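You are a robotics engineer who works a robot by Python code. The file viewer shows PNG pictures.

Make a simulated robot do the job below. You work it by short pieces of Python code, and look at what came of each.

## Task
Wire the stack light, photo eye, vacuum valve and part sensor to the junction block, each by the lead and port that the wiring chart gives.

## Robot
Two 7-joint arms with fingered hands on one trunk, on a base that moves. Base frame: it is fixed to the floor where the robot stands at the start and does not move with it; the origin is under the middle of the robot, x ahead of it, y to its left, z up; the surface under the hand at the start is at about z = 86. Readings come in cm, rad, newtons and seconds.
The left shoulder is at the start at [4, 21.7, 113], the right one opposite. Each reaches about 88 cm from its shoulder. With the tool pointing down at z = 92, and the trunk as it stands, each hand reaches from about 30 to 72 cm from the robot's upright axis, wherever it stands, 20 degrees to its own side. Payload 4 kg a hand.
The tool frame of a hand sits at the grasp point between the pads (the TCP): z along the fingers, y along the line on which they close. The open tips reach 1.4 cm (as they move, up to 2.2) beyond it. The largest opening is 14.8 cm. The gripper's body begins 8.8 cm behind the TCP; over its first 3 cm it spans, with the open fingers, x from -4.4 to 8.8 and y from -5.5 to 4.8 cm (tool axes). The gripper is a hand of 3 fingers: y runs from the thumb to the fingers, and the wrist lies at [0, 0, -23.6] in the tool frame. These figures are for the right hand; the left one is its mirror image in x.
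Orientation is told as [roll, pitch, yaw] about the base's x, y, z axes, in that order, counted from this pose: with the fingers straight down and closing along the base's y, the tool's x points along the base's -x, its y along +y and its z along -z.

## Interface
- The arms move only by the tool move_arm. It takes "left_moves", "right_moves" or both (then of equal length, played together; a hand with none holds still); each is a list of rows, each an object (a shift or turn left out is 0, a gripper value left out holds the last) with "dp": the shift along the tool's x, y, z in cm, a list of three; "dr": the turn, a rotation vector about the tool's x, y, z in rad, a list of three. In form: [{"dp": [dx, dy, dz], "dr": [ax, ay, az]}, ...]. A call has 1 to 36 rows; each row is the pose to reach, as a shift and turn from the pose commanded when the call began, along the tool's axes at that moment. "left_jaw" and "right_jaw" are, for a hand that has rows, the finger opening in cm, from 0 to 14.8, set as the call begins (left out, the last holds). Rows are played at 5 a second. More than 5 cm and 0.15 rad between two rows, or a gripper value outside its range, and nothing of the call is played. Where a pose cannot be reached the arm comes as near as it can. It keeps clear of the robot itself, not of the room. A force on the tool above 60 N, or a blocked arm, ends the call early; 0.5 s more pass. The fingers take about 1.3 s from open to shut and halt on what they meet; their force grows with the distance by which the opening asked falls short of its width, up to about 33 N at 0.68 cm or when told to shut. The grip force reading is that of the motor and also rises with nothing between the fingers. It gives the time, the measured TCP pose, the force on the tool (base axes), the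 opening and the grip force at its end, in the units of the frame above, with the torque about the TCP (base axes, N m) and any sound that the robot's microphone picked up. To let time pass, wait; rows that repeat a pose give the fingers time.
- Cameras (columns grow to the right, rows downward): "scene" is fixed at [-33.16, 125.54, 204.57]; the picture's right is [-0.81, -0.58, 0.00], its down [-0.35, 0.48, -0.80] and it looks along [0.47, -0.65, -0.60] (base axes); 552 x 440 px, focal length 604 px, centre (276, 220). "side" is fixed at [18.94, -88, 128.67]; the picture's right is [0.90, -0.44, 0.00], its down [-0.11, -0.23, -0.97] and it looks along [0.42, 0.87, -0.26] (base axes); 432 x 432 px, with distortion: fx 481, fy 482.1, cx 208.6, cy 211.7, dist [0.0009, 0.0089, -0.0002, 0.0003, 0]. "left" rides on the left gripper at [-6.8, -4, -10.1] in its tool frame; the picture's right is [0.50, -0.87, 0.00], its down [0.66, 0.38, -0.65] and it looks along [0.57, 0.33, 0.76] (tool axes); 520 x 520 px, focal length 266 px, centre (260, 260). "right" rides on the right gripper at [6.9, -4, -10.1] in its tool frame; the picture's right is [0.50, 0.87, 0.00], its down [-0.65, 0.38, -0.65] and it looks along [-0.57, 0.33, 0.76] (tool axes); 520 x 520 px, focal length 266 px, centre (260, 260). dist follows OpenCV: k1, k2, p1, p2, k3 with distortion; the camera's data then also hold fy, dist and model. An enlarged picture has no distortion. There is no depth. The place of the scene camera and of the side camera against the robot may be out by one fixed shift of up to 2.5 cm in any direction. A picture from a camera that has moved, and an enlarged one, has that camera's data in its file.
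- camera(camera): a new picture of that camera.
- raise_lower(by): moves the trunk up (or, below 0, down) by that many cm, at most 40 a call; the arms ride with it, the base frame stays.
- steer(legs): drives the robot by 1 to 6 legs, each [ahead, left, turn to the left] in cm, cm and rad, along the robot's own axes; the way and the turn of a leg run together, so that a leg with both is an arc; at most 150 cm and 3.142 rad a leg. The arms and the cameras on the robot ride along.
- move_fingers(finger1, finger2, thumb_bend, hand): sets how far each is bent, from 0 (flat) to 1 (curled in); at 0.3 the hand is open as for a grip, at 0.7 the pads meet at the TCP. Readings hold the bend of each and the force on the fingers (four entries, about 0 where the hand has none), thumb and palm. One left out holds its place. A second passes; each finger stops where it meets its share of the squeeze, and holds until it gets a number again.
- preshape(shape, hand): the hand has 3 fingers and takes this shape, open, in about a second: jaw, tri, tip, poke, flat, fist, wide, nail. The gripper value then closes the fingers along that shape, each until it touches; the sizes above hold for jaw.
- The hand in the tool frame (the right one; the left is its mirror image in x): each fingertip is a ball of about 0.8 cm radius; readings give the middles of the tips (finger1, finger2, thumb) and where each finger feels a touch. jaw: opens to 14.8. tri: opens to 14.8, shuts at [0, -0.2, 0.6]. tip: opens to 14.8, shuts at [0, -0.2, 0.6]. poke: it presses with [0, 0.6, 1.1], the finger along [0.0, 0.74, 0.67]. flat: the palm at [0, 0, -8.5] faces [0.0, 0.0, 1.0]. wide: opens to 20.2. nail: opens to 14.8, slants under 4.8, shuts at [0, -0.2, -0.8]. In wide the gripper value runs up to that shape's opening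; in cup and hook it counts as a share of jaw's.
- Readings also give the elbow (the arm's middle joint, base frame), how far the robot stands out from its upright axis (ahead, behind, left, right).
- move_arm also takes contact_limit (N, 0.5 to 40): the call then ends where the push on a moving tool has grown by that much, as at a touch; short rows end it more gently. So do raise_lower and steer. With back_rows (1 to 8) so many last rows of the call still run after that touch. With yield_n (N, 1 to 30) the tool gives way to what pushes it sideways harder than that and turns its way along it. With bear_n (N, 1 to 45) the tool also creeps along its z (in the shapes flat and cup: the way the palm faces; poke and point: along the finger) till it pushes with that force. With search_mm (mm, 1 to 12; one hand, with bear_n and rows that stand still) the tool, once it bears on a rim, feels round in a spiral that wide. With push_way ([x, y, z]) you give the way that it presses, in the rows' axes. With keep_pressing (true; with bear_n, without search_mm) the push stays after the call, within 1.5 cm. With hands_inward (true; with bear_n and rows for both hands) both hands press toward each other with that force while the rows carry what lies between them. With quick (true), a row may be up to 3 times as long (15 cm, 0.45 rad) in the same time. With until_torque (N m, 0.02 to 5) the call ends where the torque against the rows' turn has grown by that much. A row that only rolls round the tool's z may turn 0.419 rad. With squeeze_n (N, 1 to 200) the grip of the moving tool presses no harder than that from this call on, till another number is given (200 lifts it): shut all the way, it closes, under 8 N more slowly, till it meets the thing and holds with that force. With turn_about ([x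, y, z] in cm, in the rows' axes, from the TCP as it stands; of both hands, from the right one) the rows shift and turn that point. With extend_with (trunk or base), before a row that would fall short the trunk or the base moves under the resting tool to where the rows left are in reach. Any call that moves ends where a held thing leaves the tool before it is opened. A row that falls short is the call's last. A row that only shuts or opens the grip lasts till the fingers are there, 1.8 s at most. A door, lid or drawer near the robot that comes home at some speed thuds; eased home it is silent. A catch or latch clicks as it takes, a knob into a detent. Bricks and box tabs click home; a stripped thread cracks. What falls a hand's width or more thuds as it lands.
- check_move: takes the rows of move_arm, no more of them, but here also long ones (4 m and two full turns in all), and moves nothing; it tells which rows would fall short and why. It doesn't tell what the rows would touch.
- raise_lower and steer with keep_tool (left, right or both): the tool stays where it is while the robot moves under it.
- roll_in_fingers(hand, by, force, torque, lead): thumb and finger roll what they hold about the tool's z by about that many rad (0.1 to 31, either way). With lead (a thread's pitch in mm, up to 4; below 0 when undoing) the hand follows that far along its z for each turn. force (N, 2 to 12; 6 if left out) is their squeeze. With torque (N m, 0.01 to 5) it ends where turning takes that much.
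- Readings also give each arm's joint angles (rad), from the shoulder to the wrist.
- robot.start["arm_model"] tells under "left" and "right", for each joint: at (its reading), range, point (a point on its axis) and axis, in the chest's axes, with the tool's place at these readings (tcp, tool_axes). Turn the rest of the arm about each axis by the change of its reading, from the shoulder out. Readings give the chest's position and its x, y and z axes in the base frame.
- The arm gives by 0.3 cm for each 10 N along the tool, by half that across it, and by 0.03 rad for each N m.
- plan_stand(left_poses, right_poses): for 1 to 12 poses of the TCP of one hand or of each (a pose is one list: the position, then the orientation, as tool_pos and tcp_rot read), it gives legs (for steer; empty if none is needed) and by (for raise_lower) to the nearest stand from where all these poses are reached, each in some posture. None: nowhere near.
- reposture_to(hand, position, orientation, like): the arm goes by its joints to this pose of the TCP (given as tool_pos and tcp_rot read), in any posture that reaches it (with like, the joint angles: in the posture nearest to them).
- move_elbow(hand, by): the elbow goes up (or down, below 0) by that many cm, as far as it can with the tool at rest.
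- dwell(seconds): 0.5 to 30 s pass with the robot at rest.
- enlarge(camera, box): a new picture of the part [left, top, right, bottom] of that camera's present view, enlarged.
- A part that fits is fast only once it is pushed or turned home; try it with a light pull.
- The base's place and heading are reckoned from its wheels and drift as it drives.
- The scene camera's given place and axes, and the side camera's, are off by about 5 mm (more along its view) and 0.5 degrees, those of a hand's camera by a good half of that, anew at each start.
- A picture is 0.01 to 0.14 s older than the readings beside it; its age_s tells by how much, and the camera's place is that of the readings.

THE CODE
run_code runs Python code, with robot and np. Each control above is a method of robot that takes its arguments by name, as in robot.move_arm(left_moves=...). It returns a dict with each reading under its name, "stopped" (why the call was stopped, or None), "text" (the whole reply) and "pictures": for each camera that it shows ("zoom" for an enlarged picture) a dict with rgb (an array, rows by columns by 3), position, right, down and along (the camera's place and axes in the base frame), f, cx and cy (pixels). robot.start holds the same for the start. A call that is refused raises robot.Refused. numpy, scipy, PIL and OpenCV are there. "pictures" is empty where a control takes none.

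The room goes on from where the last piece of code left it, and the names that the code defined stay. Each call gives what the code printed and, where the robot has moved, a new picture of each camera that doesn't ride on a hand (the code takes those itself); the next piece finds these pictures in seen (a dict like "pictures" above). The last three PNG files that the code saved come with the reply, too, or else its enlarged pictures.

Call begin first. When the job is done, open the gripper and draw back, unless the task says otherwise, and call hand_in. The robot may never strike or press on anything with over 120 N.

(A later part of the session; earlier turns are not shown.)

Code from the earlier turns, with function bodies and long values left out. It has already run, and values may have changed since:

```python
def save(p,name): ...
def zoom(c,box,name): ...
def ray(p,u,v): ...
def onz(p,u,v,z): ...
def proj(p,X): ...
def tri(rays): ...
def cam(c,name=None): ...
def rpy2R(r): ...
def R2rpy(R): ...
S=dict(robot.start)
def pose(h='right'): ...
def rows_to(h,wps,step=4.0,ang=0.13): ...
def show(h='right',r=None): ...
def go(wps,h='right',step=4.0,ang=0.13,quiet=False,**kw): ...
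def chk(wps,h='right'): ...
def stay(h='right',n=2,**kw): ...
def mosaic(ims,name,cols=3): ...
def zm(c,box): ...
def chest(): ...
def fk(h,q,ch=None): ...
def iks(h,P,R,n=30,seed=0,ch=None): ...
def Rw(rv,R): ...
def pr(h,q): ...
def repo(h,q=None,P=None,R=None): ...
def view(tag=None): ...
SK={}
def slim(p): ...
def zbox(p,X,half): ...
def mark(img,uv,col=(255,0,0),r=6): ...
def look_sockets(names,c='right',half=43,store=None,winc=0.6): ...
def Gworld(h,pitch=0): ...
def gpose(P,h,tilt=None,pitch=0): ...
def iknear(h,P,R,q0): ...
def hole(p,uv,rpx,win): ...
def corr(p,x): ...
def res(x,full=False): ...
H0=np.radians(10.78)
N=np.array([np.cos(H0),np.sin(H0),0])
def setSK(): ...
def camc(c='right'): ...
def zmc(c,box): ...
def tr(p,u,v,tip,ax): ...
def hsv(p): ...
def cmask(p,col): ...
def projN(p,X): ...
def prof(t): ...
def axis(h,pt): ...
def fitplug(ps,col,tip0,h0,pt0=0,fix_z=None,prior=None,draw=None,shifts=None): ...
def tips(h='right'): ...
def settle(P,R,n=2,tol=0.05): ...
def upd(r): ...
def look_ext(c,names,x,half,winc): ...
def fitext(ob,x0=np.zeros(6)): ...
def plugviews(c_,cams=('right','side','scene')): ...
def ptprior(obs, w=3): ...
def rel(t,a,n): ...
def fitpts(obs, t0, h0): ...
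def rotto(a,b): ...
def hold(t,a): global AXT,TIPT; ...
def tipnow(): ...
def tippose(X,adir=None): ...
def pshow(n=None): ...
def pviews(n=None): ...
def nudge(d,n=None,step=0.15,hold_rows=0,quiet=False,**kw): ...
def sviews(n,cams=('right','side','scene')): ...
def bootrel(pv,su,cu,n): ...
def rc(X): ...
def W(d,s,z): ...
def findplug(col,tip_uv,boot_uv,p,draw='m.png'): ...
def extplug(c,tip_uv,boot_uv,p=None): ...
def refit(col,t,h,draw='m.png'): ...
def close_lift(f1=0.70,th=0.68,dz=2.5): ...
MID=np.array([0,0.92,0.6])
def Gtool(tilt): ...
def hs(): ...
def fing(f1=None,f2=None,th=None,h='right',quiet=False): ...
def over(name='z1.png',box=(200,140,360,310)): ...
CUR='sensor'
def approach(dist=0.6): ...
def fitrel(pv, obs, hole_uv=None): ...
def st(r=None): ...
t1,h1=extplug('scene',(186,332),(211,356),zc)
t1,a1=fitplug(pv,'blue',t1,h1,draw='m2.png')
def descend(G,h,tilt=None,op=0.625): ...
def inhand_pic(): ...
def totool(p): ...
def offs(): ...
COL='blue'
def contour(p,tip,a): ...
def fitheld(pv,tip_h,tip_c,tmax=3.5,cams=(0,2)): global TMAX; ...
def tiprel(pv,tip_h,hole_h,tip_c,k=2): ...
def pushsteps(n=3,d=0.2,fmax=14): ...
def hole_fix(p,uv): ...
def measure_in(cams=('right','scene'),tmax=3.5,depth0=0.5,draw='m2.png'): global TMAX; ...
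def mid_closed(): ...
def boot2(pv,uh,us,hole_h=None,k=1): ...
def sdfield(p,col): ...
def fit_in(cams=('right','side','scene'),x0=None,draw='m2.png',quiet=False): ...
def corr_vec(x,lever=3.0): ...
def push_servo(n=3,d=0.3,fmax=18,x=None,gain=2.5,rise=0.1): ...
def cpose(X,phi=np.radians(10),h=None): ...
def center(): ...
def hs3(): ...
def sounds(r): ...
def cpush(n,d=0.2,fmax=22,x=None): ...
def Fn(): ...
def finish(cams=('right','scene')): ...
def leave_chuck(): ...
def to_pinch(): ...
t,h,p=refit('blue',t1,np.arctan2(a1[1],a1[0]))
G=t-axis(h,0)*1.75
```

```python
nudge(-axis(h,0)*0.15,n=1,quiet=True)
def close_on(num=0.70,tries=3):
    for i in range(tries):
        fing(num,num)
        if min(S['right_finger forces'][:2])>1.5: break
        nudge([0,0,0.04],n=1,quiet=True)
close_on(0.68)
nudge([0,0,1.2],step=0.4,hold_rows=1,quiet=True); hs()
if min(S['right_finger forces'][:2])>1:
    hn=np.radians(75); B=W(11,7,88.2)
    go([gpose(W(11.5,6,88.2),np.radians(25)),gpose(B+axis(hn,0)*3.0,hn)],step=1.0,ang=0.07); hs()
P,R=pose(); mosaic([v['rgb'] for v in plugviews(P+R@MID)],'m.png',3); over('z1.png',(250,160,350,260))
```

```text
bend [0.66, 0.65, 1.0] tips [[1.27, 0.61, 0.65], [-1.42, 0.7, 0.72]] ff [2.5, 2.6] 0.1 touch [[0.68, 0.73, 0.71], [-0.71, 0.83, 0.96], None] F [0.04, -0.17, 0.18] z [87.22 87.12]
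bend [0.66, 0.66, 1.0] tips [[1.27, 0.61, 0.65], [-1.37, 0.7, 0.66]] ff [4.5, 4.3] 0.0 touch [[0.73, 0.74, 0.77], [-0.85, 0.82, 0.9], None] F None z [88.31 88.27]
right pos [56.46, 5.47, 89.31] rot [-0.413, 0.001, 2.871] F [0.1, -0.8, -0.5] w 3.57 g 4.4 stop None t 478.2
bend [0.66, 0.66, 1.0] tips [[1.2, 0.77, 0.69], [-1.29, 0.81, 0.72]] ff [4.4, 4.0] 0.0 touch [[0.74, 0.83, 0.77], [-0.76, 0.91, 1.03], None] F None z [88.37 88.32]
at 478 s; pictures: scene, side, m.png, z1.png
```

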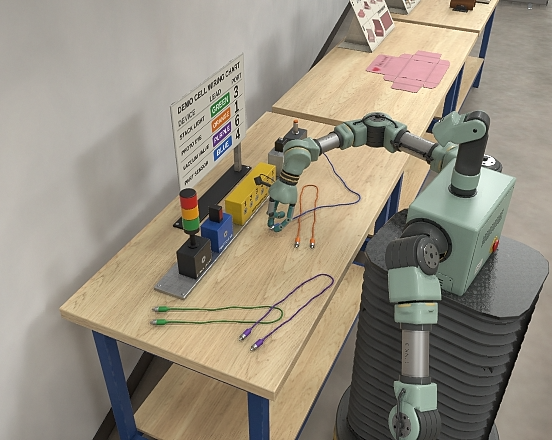

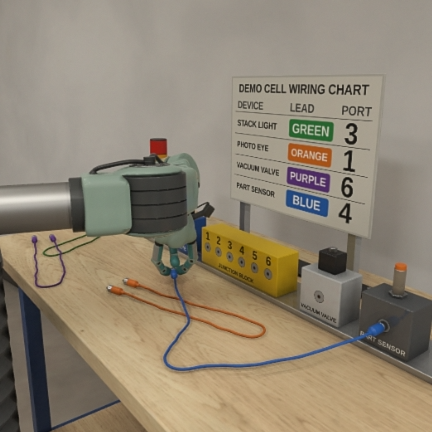

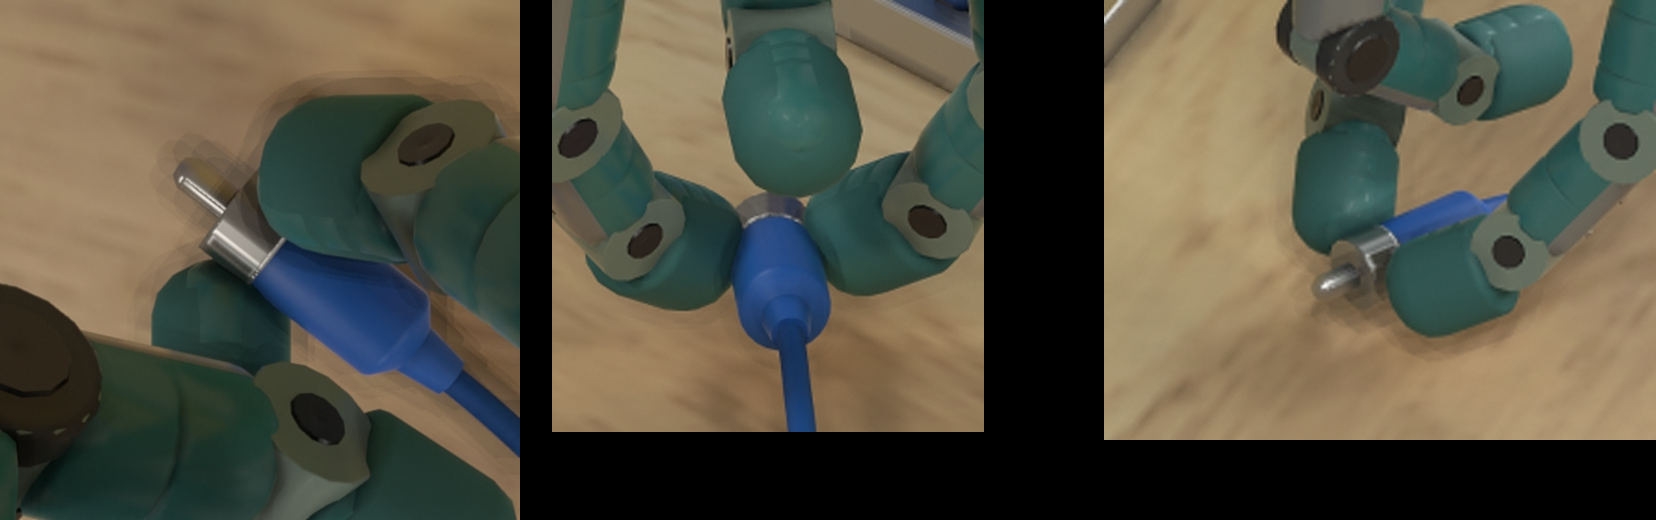

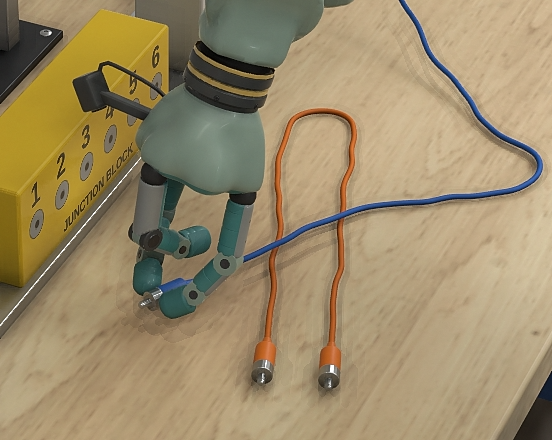

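```python
nudge([0,0,-0.9],step=0.3,quiet=True); nudge([0,0,-0.6],step=0.08,contact_limit=1.5,quiet=True); hs()
fing(0.6,0.6,quiet=True); nudge([0,0,4],step=1.0,quiet=True); fing(0.5,0.5,quiet=True)
P,R=pose(); m=P+R@MID; t0=m+axis(hn,0)*1.7; t0[2]=86.7
t,h,p=refit('blue',t0,hn,draw='m2.png'); print(rc(t))
G=t-axis(h,0)*4.85
descend(G,h,op=0.645)
```

```text
bend [0.66, 0.66, 1.0] tips [[1.23, 0.78, 0.54], [-1.29, 0.81, 0.72]] ff [5.0, 4.9] 0.0 touch [[0.74, 0.81, 0.83], [-0.8, 0.87, 0.95], None] F None z [87.23 87.05]
fit tip [56.71  6.7  86.7 ] head 74.0 pitch 0.0 med res 0.013 n [49]
[ 8.8  11.37 86.7 ]
right pos [55.5, 2.67, 87.86] rot [-0.418, -0.008, 2.859] F [0.1, -0.4, 1.9] w 3.52 g 1.4 stop stopped in row 13 (right hand): the force on the tool changed by as much as was asked; the commanded pose now lies on the row's line, as far along as the tool got t 491.6
bend [0.65, 0.64, 0.99] tips [[1.42, 1.04, 0.62], [-1.63, 0.89, 0.55]] ff [0.5, 1.9] 0.0 touch [[1.08, 1.26, 1.47], [-1.24, 1.3, 1.5], None] F None z [86.86 87.01]
at 492 s; pictures: scene, side, m2.png, m.png
```

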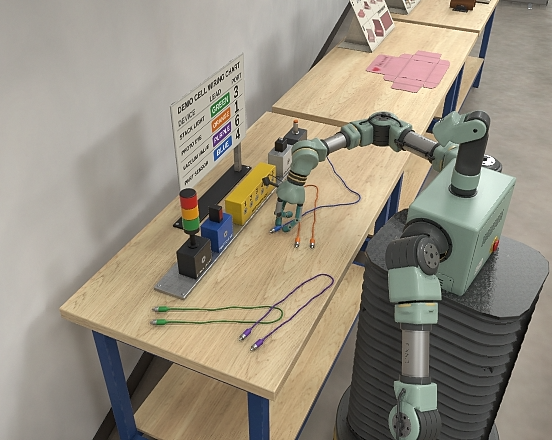

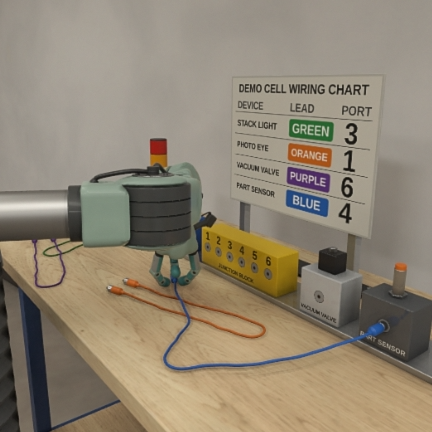

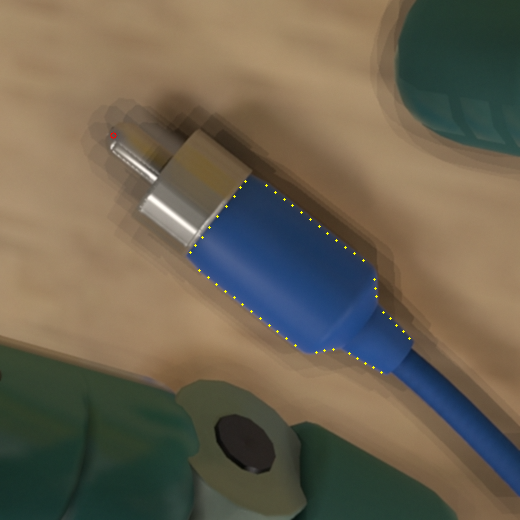

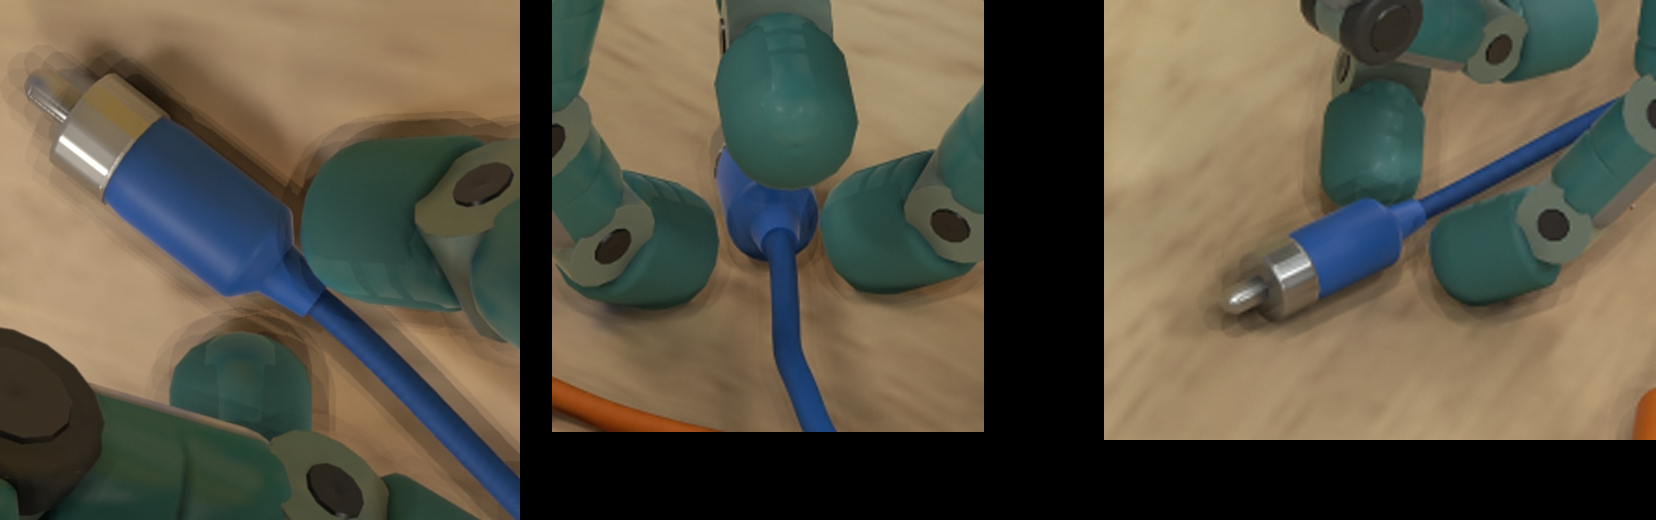

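```python
def held(): return min(S['right_finger forces'][:2])>1.2
def grab_boot():
    nudge([0,0,0.07],n=1,hold_rows=1,quiet=True,squeeze_n=8)
    close_on(0.70); upd(robot.dwell(seconds=0.5)); hs()
    nudge([0,0,1.5],step=0.4,hold_rows=2,quiet=True); hs()
    return held()
def present(via=[]):
    go(via+[gpose(SK[CUR]-N*8.0+[0,0,0.5],H0)],step=2.0,ang=0.09); stay(n=1); hs()
    P,R=pose(); pv=plugviews(P+R@MID+N*2.0); mosaic([v['rgb'] for v in pv],'m.png',3); return pv
CUR='4'
if grab_boot(): pv=present([gpose(W(11,3,91),np.radians(50))])
```

```text
bend [0.66, 0.68, 1.0] tips [[1.32, 0.72, 0.63], [-0.84, 0.49, 0.64]] ff [0.5, 0.4] 0.1 touch [[0.7, 0.65, 0.88], [-0.42, -0.01, 0.94], None] F [0.04, 0.26, 0.26] z [87.12 87.22]
bend [0.67, 0.7, 1.0] tips [[1.1, 0.64, 0.79], [-0.72, 0.41, 0.59]] ff [3.6, 2.1] 0.1 touch [[0.44, 0.69, 1.1], [-0.25, 0.45, 0.9], None] F [0.13, -0.54, 0.77] z [87.06 87.35]
bend [0.67, 0.7, 1.0] tips [[1.1, 0.64, 0.79], [-0.72, 0.41, 0.59]] ff [3.7, 2.3] 0.1 touch [[0.52, 0.62, 1.13], [-0.19, 0.51, 0.89], None] F [0.11, -0.37, 1.1] z [87.06 87.35]
bend [0.67, 0.7, 1.0] tips [[1.1, 0.64, 0.79], [-0.6, 0.4, 0.54]] ff [2.1, 2.0] 0.0 touch [[0.5, 0.55, 0.86], [-0.13, 0.52, 0.86], None] F [-0.08, 0.05, 0.08] z [88.47 88.81]
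right pos [60.64, -6.23, 92.96] rot [-0.413, 0.004, 1.753] F [-0.1, 0.1, -0.3] w 3.93 g 0.0 stop stopped in row 13 (right hand): the held thing left the tool; the commanded pose is now the measured one t 501.4
bend [0.7, 0.7, 1.0] tips [[0.79, 0.45, 0.61], [-0.72, 0.41, 0.52]] ff [0.1, 0.0] 0.0 touch None F [-0.09, 0.1, -0.25] z [92.22 92.32]
at 503 s; pictures: scene, side, m.png
```

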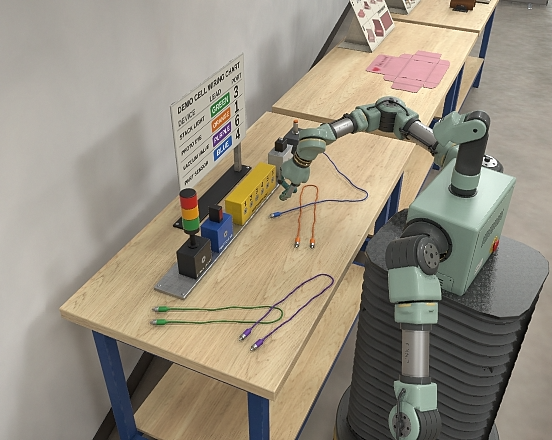

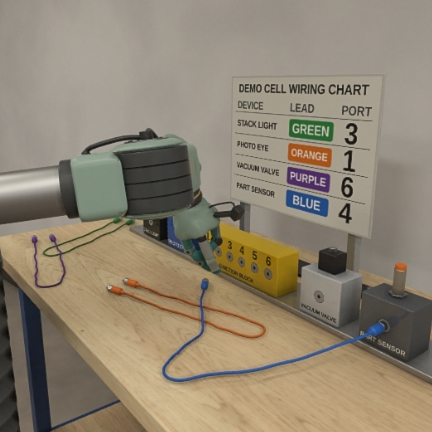

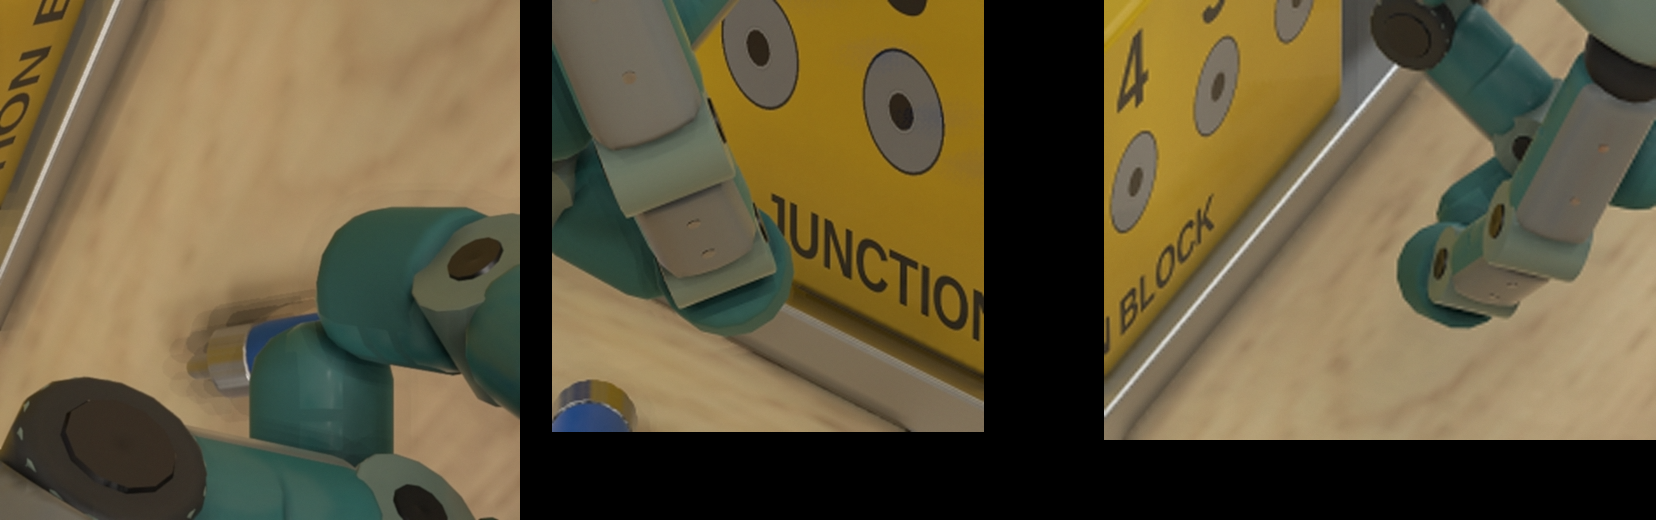

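```python
fing(0.5,0.5,quiet=True)
zc=zmc('scene',[250,170,330,250]); save(zc,'z1.png')
p=camc(); save(p,'r.png')
```

```text
at 504 s; pictures: scene, side, z1.png, r.png
```

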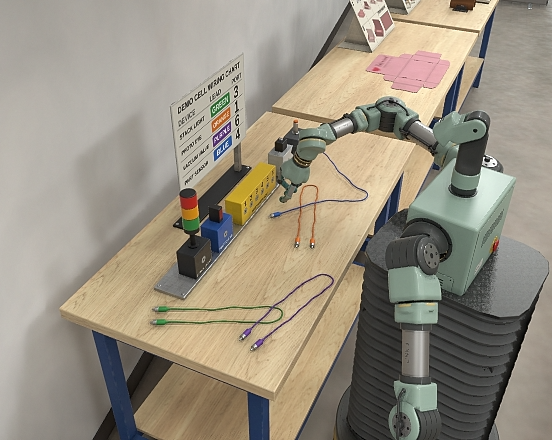

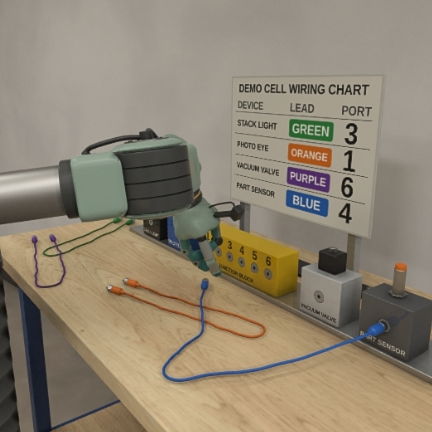

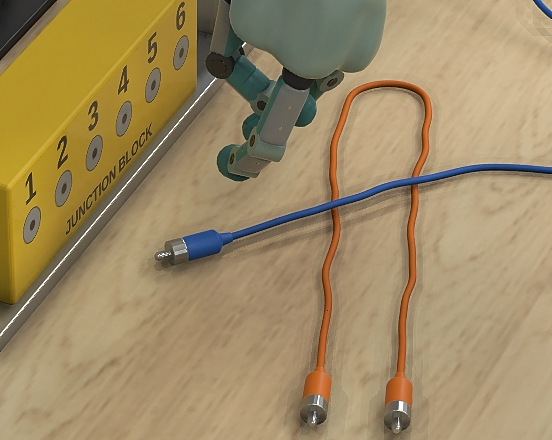

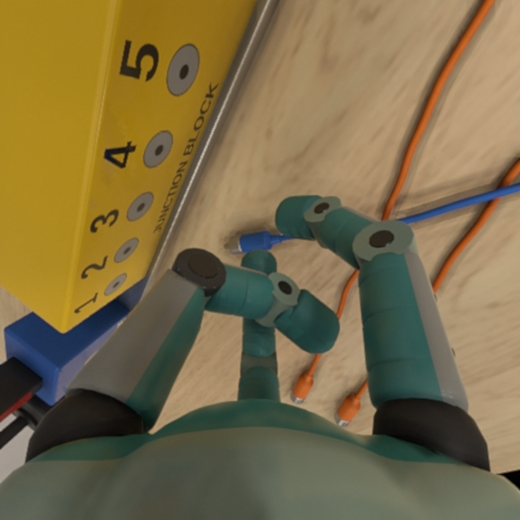

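```python
hs(); upd(robot.dwell(seconds=1)); hs(); fing(0.5,0.5)
t,h=extplug('scene',(155,258),(233,236),zc); print(rc(t),np.degrees(h))
def hover(t,h,via=[],dz=5.5):
    go(via+[gpose(t-axis(h,0)*3.8+[0,0,dz],h)],step=2.5,ang=0.1,quiet=True); stay(n=1)
    print(S['right_joint angles'],rc(S['right_elbow']),S.get('stopped'))
    t,h,p=refit(COL,t,h,draw='m2.png'); print(rc(t),np.degrees(h)); return t,h
t,h=hover(t,h)
```

```text
bend [0.65, 0.64, 1.0] tips [[1.61, 0.89, 0.7], [-1.58, 0.92, 0.55]] ff [0.1, 0.0] 0.0 touch None F [-0.16, 0.05, 0.02] z [91.97 92.08]
bend [0.59, 0.58, 1.0] tips [[2.43, 1.33, 0.62], [-2.65, 1.49, 0.6]] ff [0.1, 0.0] 0.1 touch None F [0.13, -0.07, -0.02] z [91.87 91.8 ]
bend [0.5, 0.5, 1.0] tips [[3.78, 2.21, 0.59], [-3.86, 2.18, 0.57]] ff [0.0, 0.0] 0.1 touch None F [-0.09, 0.06, -0.1] z [91.55 91.55]
[ 4.93  4.11 86.7 ] 61.25036554089108
[1.646, 0.408, -1.634, 1.449, -1.855, 1.325, -0.405] [ 33.87 -24.76 114.94] None
fit tip [61.86  0.12 86.7 ] head 60.1 pitch 0.0 med res 0.016 n [49]
[ 4.98  3.95 86.7 ] 60.142537326545764
at 509 s; pictures: scene, side, m2.png
```

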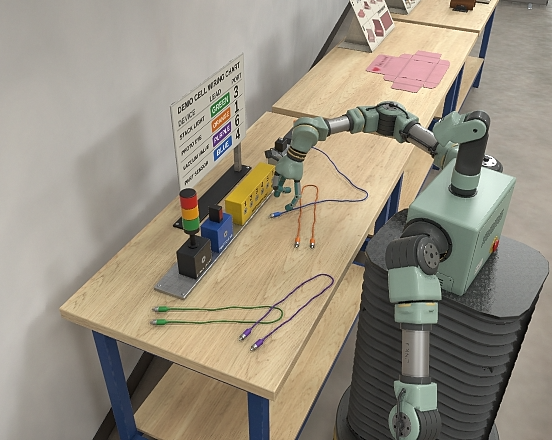

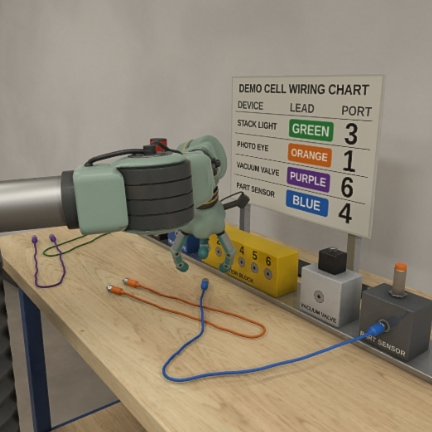

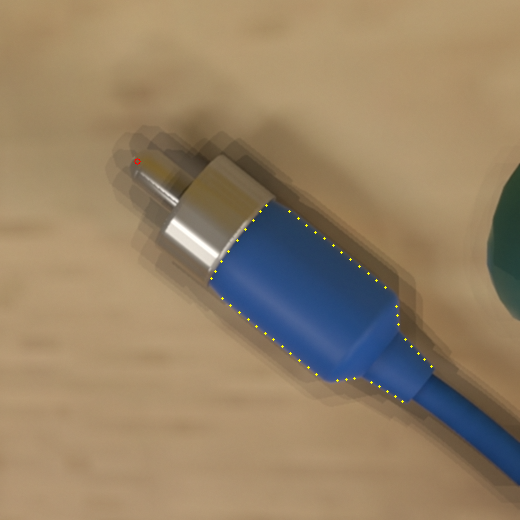

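```python
G=t-axis(h,0)*3.45
stay(n=1,squeeze_n=10)
descend(G,h,op=0.628)
nudge([0,0,0.07],n=1,hold_rows=1,quiet=True)
close_on(0.685); upd(robot.dwell(seconds=0.5)); hs()
nudge([0,0,-1.2],step=0.1,contact_limit=11,quiet=True); show(); hs()
upd(robot.dwell(seconds=0.5)); hs()
mosaic([v['rgb'] for v in plugviews(G+axis(h,0)*0.8)],'m2.png',3)
```

```text
right pos [60.52, -2.24, 87.99] rot [-0.417, -0.001, 2.622] F [0.3, -0.5, 2.2] w 3.74 g 0.4 stop stopped in row 11 (right hand): the force on the tool changed by as much as was asked; the commanded pose now lies on the row's line, as far along as the tool got t 516.0
bend [0.62, 0.62, 1.0] tips [[1.97, 1.15, 0.65], [-2.09, 1.05, 0.64]] ff [1.3, 0.7] 0.1 touch [[1.68, 1.34, 1.48], [-1.68, 1.45, 1.47], None] F None z [86.93 86.98]
bend [0.66, 0.66, 1.0] tips [[1.26, 0.63, 0.7], [-1.33, 0.66, 0.7]] ff [3.9, 4.0] 0.0 touch [[0.76, 0.74, 0.9], [-0.69, 0.69, 0.78], None] F [0.21, -0.13, 0.18] z [87.12 87.11]
bend [0.66, 0.66, 1.0] tips [[1.26, 0.66, 0.73], [-1.26, 0.79, 0.62]] ff [4.7, 4.9] 0.0 touch [[0.7, 0.76, 0.82], [-0.73, 0.85, 0.86], None] F [-0.4, 0.07, 0.28] z [87.08 87.13]
right pos [60.48, -2.27, 87.96] rot [-0.418, -0.002, 2.622] F [-0.1, -1.1, 2.9] w 3.68 g 5.1 stop stopped in row 11 (right hand): the force on the tool changed by as much as was asked; the commanded pose now lies on the row's line, as far along as the tool got t 521.8
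bend [0.66, 0.67, 1.0] tips [[1.3, 0.65, 0.61], [-1.36, 0.59, 0.71]] ff [5.0, 4.8] 0.0 touch [[0.81, 0.58, 0.67], [-0.66, 0.67, 0.74], None] F None z [87.14 87.07]
bend [0.66, 0.66, 1.0] tips [[1.3, 0.65, 0.61], [-1.36, 0.59, 0.71]] ff [4.9, 5.1] 0.0 touch [[0.71, 0.72, 0.69], [-0.71, 0.55, 0.72], None] F [-1.22, -0.97, 3.75] z [87.15 87.09]
at 522 s; pictures: scene, side, m.png, m2.png
```

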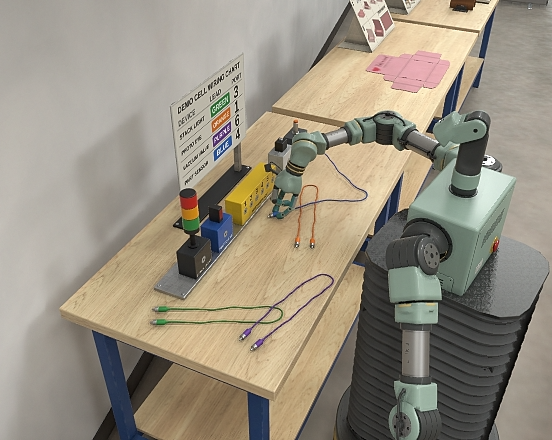

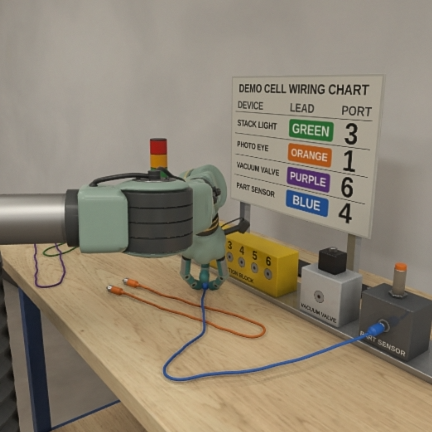

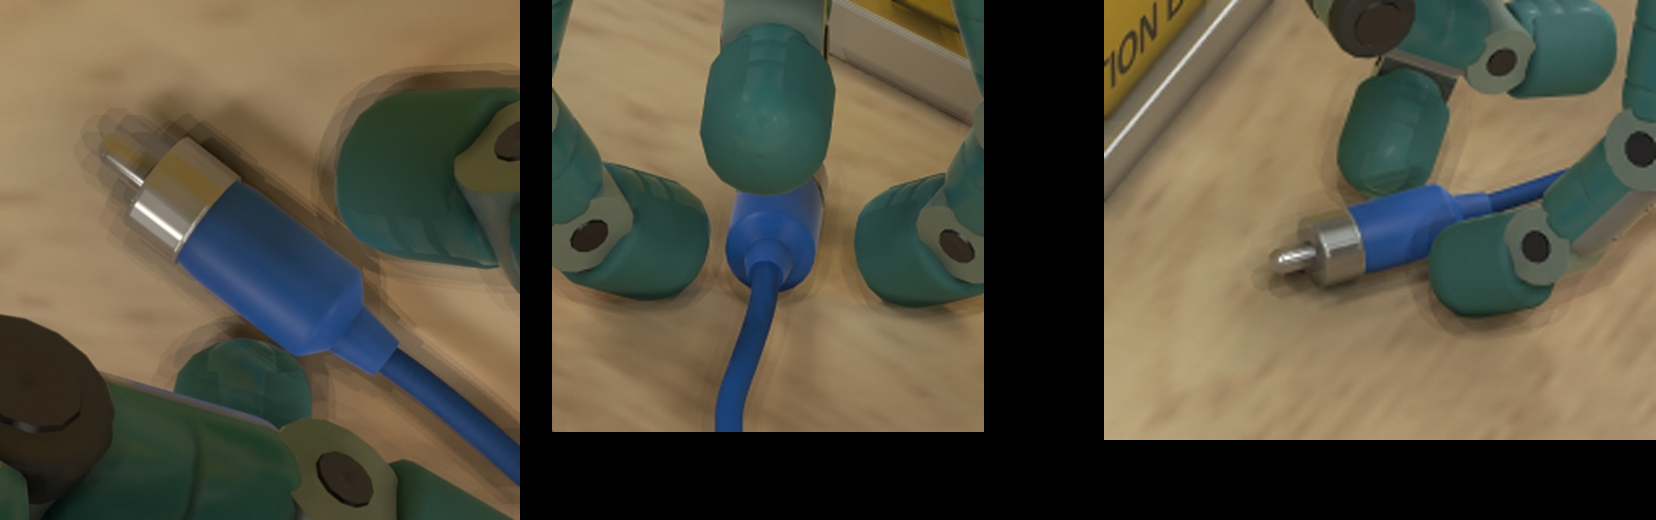

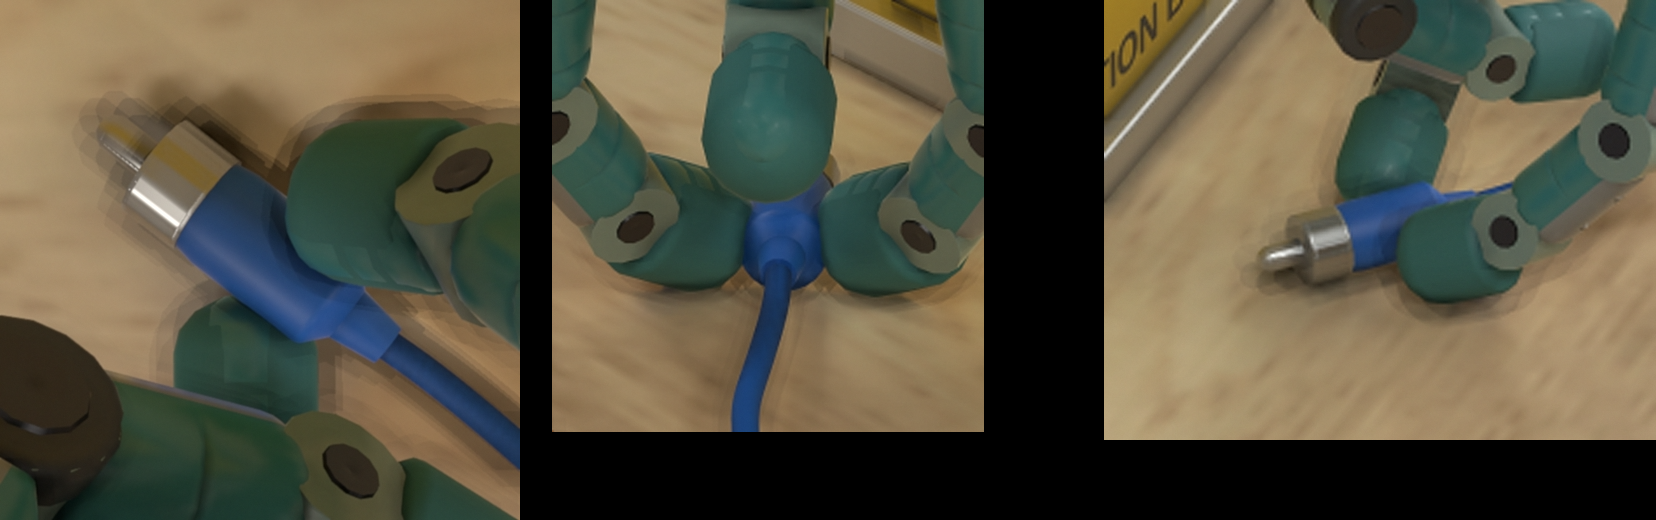

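```python
def present(via=[],back=6.3):
    go(via+[gpose(SK[CUR]-N*back+[0,0,0.35],H0)],step=2.0,ang=0.09); stay(n=1); hs()
    P,R=pose(); pv=plugviews(P+R@MID+N*1.2); mosaic([v['rgb'] for v in pv],'m.png',3); return pv
nudge([0,0,1.8],step=0.4,hold_rows=2,quiet=True); hs()
if held(): pv=present([gpose(W(8.5,0,90.5),np.radians(40))])
```

```text
bend [0.66, 0.66, 1.0] tips [[1.31, 0.79, 0.74], [-1.31, 0.68, 0.67]] ff [2.8, 3.0] 0.0 touch [[0.73, 0.75, 0.82], [-0.66, 0.8, 0.96], None] F [-0.3, -0.23, -0.35] z [88.49 88.61]
right pos [62.31, -5.8, 92.89] rot [-0.418, 0.001, 1.758] F [-1.3, 0.4, 0.0] w 3.56 g 3.2 stop None t 526.4
bend [0.66, 0.66, 1.0] tips [[1.31, 0.79, 0.74], [-1.31, 0.68, 0.67]] ff [2.9, 2.9] 0.0 touch [[0.74, 0.78, 0.88], [-0.7, 0.8, 0.88], None] F [-0.03, -0.2, -0.4] z [91.76 91.87]
at 527 s; pictures: scene, side, m.png
```

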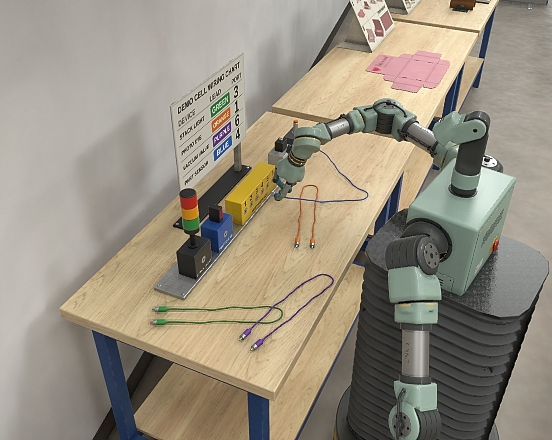

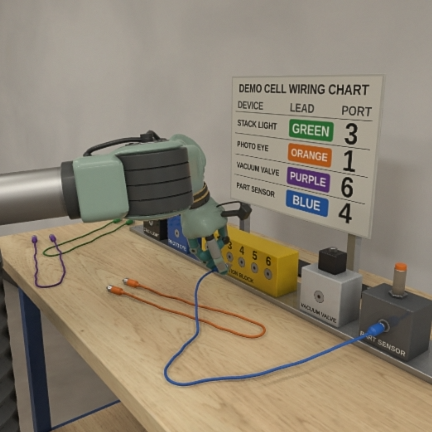

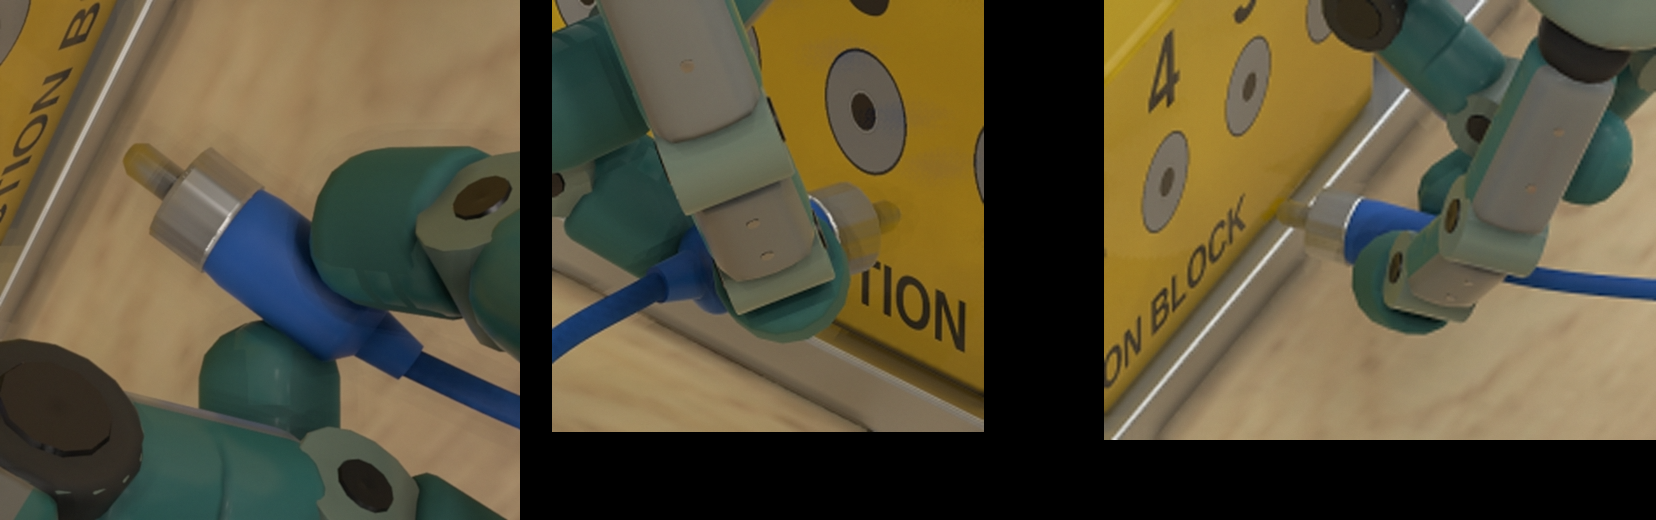

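```python
import inspect
t,a=fitpts([(pv[0],0,127,151),(pv[0],4.95,412,362),(pv[1],0,348,213),(pv[1],4.95,110,286),(pv[2],0,176,211)],P+R@MID+N*3,H0)
rel(t,a,CUR); hold(t,a)
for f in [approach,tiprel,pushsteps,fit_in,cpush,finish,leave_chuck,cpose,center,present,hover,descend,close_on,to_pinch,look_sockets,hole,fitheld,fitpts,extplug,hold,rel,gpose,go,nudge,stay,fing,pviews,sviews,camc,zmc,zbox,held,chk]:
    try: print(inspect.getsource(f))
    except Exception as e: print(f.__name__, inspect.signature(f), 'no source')
```

```text
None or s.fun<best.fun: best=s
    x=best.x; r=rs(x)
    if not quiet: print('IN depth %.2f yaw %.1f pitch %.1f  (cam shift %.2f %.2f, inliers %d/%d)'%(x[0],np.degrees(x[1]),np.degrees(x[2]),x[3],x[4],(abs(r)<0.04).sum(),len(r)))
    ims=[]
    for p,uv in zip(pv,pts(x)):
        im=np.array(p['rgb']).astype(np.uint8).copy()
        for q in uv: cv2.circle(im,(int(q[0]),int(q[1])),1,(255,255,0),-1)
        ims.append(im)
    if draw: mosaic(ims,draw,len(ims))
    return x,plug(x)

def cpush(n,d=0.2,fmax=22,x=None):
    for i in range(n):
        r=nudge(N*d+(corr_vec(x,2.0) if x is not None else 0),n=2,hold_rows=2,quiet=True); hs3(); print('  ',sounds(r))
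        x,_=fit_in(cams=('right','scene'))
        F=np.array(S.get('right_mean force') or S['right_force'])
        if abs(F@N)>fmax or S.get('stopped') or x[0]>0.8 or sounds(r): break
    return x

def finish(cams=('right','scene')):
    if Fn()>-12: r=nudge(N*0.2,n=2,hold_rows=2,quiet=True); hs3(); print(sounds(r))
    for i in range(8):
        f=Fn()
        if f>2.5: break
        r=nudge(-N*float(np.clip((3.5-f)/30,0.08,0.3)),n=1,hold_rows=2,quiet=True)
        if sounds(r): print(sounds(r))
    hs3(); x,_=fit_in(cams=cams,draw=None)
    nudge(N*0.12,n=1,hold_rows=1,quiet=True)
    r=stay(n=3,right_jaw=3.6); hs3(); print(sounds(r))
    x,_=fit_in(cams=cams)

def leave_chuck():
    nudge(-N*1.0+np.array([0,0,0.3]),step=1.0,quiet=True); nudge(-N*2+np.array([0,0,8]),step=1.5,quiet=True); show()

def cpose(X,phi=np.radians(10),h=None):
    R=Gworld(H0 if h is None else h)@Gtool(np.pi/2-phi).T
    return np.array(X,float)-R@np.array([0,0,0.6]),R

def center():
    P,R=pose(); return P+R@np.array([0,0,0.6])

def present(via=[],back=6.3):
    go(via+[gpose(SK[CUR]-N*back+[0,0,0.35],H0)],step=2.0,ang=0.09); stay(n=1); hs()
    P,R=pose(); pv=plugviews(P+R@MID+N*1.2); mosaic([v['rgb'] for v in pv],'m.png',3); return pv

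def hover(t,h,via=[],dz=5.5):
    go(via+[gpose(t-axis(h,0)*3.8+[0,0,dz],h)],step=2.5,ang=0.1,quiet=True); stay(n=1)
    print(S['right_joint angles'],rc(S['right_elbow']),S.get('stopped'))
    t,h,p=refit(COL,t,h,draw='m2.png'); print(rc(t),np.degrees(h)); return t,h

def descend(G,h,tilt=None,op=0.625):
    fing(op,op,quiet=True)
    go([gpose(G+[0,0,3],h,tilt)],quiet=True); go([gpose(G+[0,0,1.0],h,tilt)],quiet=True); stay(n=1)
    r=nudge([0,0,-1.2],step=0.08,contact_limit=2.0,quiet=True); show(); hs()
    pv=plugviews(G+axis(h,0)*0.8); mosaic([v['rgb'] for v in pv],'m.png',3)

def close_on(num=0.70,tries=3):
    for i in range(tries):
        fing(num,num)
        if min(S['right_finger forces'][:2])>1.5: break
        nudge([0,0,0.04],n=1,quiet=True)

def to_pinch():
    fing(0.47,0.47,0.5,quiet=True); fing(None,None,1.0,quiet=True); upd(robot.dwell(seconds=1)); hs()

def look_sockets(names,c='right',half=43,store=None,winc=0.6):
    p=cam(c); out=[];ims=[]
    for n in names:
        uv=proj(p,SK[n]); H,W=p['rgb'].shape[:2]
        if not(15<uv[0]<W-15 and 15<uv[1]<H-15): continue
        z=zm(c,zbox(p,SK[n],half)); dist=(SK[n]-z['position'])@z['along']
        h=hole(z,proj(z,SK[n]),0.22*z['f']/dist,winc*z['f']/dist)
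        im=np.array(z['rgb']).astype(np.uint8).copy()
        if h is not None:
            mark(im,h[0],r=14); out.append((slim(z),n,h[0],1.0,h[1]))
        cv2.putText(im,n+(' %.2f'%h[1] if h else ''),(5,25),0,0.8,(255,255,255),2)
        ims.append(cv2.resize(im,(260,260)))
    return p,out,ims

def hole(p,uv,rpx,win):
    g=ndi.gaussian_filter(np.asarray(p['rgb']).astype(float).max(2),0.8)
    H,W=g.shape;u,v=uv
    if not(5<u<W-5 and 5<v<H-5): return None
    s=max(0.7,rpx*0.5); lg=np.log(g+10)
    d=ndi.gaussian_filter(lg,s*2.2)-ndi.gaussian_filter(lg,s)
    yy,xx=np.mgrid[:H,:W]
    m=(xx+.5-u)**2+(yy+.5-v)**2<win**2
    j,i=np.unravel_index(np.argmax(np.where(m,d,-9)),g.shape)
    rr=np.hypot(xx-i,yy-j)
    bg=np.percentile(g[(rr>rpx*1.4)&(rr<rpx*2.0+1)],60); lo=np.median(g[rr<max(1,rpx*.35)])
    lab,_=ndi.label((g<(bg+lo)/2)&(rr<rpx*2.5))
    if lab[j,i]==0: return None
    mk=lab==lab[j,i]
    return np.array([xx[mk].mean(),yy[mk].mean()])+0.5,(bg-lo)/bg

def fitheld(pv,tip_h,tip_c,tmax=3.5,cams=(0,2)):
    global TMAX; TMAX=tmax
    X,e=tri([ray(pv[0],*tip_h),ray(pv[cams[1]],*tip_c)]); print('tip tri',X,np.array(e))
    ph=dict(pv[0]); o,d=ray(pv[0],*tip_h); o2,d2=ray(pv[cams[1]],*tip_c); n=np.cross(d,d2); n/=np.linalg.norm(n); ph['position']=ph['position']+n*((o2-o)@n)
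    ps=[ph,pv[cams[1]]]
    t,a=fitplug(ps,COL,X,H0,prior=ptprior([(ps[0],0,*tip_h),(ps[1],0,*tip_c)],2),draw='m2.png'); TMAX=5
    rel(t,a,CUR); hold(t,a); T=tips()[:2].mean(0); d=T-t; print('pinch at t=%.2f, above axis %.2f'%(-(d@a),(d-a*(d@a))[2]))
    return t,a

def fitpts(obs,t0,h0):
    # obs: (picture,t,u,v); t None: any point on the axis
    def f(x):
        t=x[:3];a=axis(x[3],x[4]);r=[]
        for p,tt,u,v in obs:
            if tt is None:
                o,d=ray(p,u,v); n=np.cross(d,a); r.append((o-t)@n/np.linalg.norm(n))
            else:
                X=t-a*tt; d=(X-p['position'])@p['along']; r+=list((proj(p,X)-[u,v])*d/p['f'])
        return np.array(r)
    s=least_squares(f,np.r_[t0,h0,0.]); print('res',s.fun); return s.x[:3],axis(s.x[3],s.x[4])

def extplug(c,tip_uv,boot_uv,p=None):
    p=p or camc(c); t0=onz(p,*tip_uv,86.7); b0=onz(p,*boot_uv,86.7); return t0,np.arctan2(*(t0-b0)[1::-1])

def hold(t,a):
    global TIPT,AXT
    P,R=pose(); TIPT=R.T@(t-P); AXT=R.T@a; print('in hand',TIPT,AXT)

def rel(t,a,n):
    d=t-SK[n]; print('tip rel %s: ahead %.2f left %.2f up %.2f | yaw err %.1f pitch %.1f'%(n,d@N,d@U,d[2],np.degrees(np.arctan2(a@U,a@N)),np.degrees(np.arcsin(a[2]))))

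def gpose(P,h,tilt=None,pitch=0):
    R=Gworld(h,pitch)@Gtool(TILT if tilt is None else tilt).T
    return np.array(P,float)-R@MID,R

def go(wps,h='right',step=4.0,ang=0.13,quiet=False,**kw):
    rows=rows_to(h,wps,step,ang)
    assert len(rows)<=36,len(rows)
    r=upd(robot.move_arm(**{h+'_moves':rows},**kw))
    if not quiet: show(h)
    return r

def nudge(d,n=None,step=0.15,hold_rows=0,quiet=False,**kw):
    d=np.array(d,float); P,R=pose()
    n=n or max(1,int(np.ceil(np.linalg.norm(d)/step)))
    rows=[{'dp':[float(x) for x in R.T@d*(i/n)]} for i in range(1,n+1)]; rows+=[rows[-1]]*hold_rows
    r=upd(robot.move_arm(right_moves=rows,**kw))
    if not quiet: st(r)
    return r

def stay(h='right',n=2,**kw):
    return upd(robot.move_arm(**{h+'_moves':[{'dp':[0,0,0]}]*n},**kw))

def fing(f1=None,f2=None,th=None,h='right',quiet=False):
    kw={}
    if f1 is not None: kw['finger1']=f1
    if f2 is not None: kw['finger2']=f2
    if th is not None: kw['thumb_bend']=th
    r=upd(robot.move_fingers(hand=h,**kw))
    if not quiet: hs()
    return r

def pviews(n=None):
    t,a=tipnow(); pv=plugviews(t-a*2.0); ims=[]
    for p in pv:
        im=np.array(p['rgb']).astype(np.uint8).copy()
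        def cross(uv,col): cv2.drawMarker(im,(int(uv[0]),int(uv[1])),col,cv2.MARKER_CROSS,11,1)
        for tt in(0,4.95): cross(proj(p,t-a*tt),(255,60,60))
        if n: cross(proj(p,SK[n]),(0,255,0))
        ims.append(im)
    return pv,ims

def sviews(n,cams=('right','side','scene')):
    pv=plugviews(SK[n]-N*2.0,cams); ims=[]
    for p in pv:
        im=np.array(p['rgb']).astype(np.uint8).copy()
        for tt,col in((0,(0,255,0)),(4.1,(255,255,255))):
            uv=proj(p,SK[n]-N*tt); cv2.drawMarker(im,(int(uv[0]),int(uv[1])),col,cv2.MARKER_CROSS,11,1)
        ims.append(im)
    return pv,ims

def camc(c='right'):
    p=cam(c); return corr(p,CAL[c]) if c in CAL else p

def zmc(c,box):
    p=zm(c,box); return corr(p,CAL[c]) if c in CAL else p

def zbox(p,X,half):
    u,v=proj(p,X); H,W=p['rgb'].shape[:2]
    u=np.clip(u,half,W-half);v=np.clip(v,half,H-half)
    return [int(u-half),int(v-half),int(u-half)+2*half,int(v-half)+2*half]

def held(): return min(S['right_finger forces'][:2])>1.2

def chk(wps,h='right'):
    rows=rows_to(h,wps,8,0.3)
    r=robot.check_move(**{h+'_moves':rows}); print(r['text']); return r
at 527 s; pictures: none, as the robot has not moved
```

```python
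rel(t,a,CUR); print(TIPT,AXT); hs()
mosaic([v['rgb'] for v in pv],'m.png',3)
```

```text
tip rel 4: ahead -2.56 left -0.02 up 0.03 | yaw err 0.7 pitch 0.7
[-0.04 -2.29  2.41] [-0.01 -0.92  0.39]
bend [0.66, 0.66, 1.0] tips [[1.31, 0.79, 0.74], [-1.31, 0.68, 0.67]] ff [2.9, 2.9] 0.0 touch [[0.74, 0.78, 0.88], [-0.7, 0.8, 0.88], None] F [-0.03, -0.2, -0.4] z [91.76 91.87]
at 527 s; pictures: m.png
```

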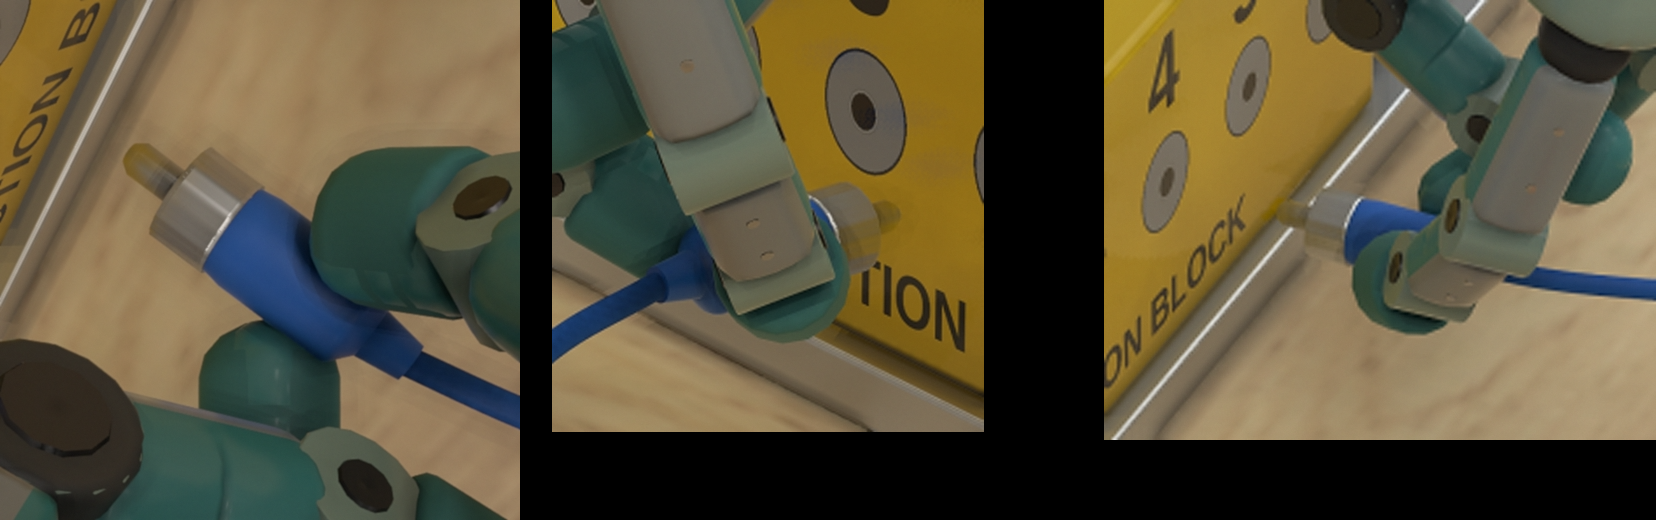

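```python
pv=approach(0.7)
```

```text
tip rel 4: ahead -0.81 left -0.10 up -0.07 | yaw err 0.1 pitch 0.1
bend [0.66, 0.66, 0.99] tips [[1.31, 0.79, 0.74], [-1.31, 0.68, 0.67]] ff [2.8, 2.9] 0.0 touch [[0.69, 0.81, 0.93], [-0.75, 0.75, 0.89], None] F [-0.25, -0.16, -0.11] z [91.7 91.8]
at 529 s; pictures: scene, side, m.png
```

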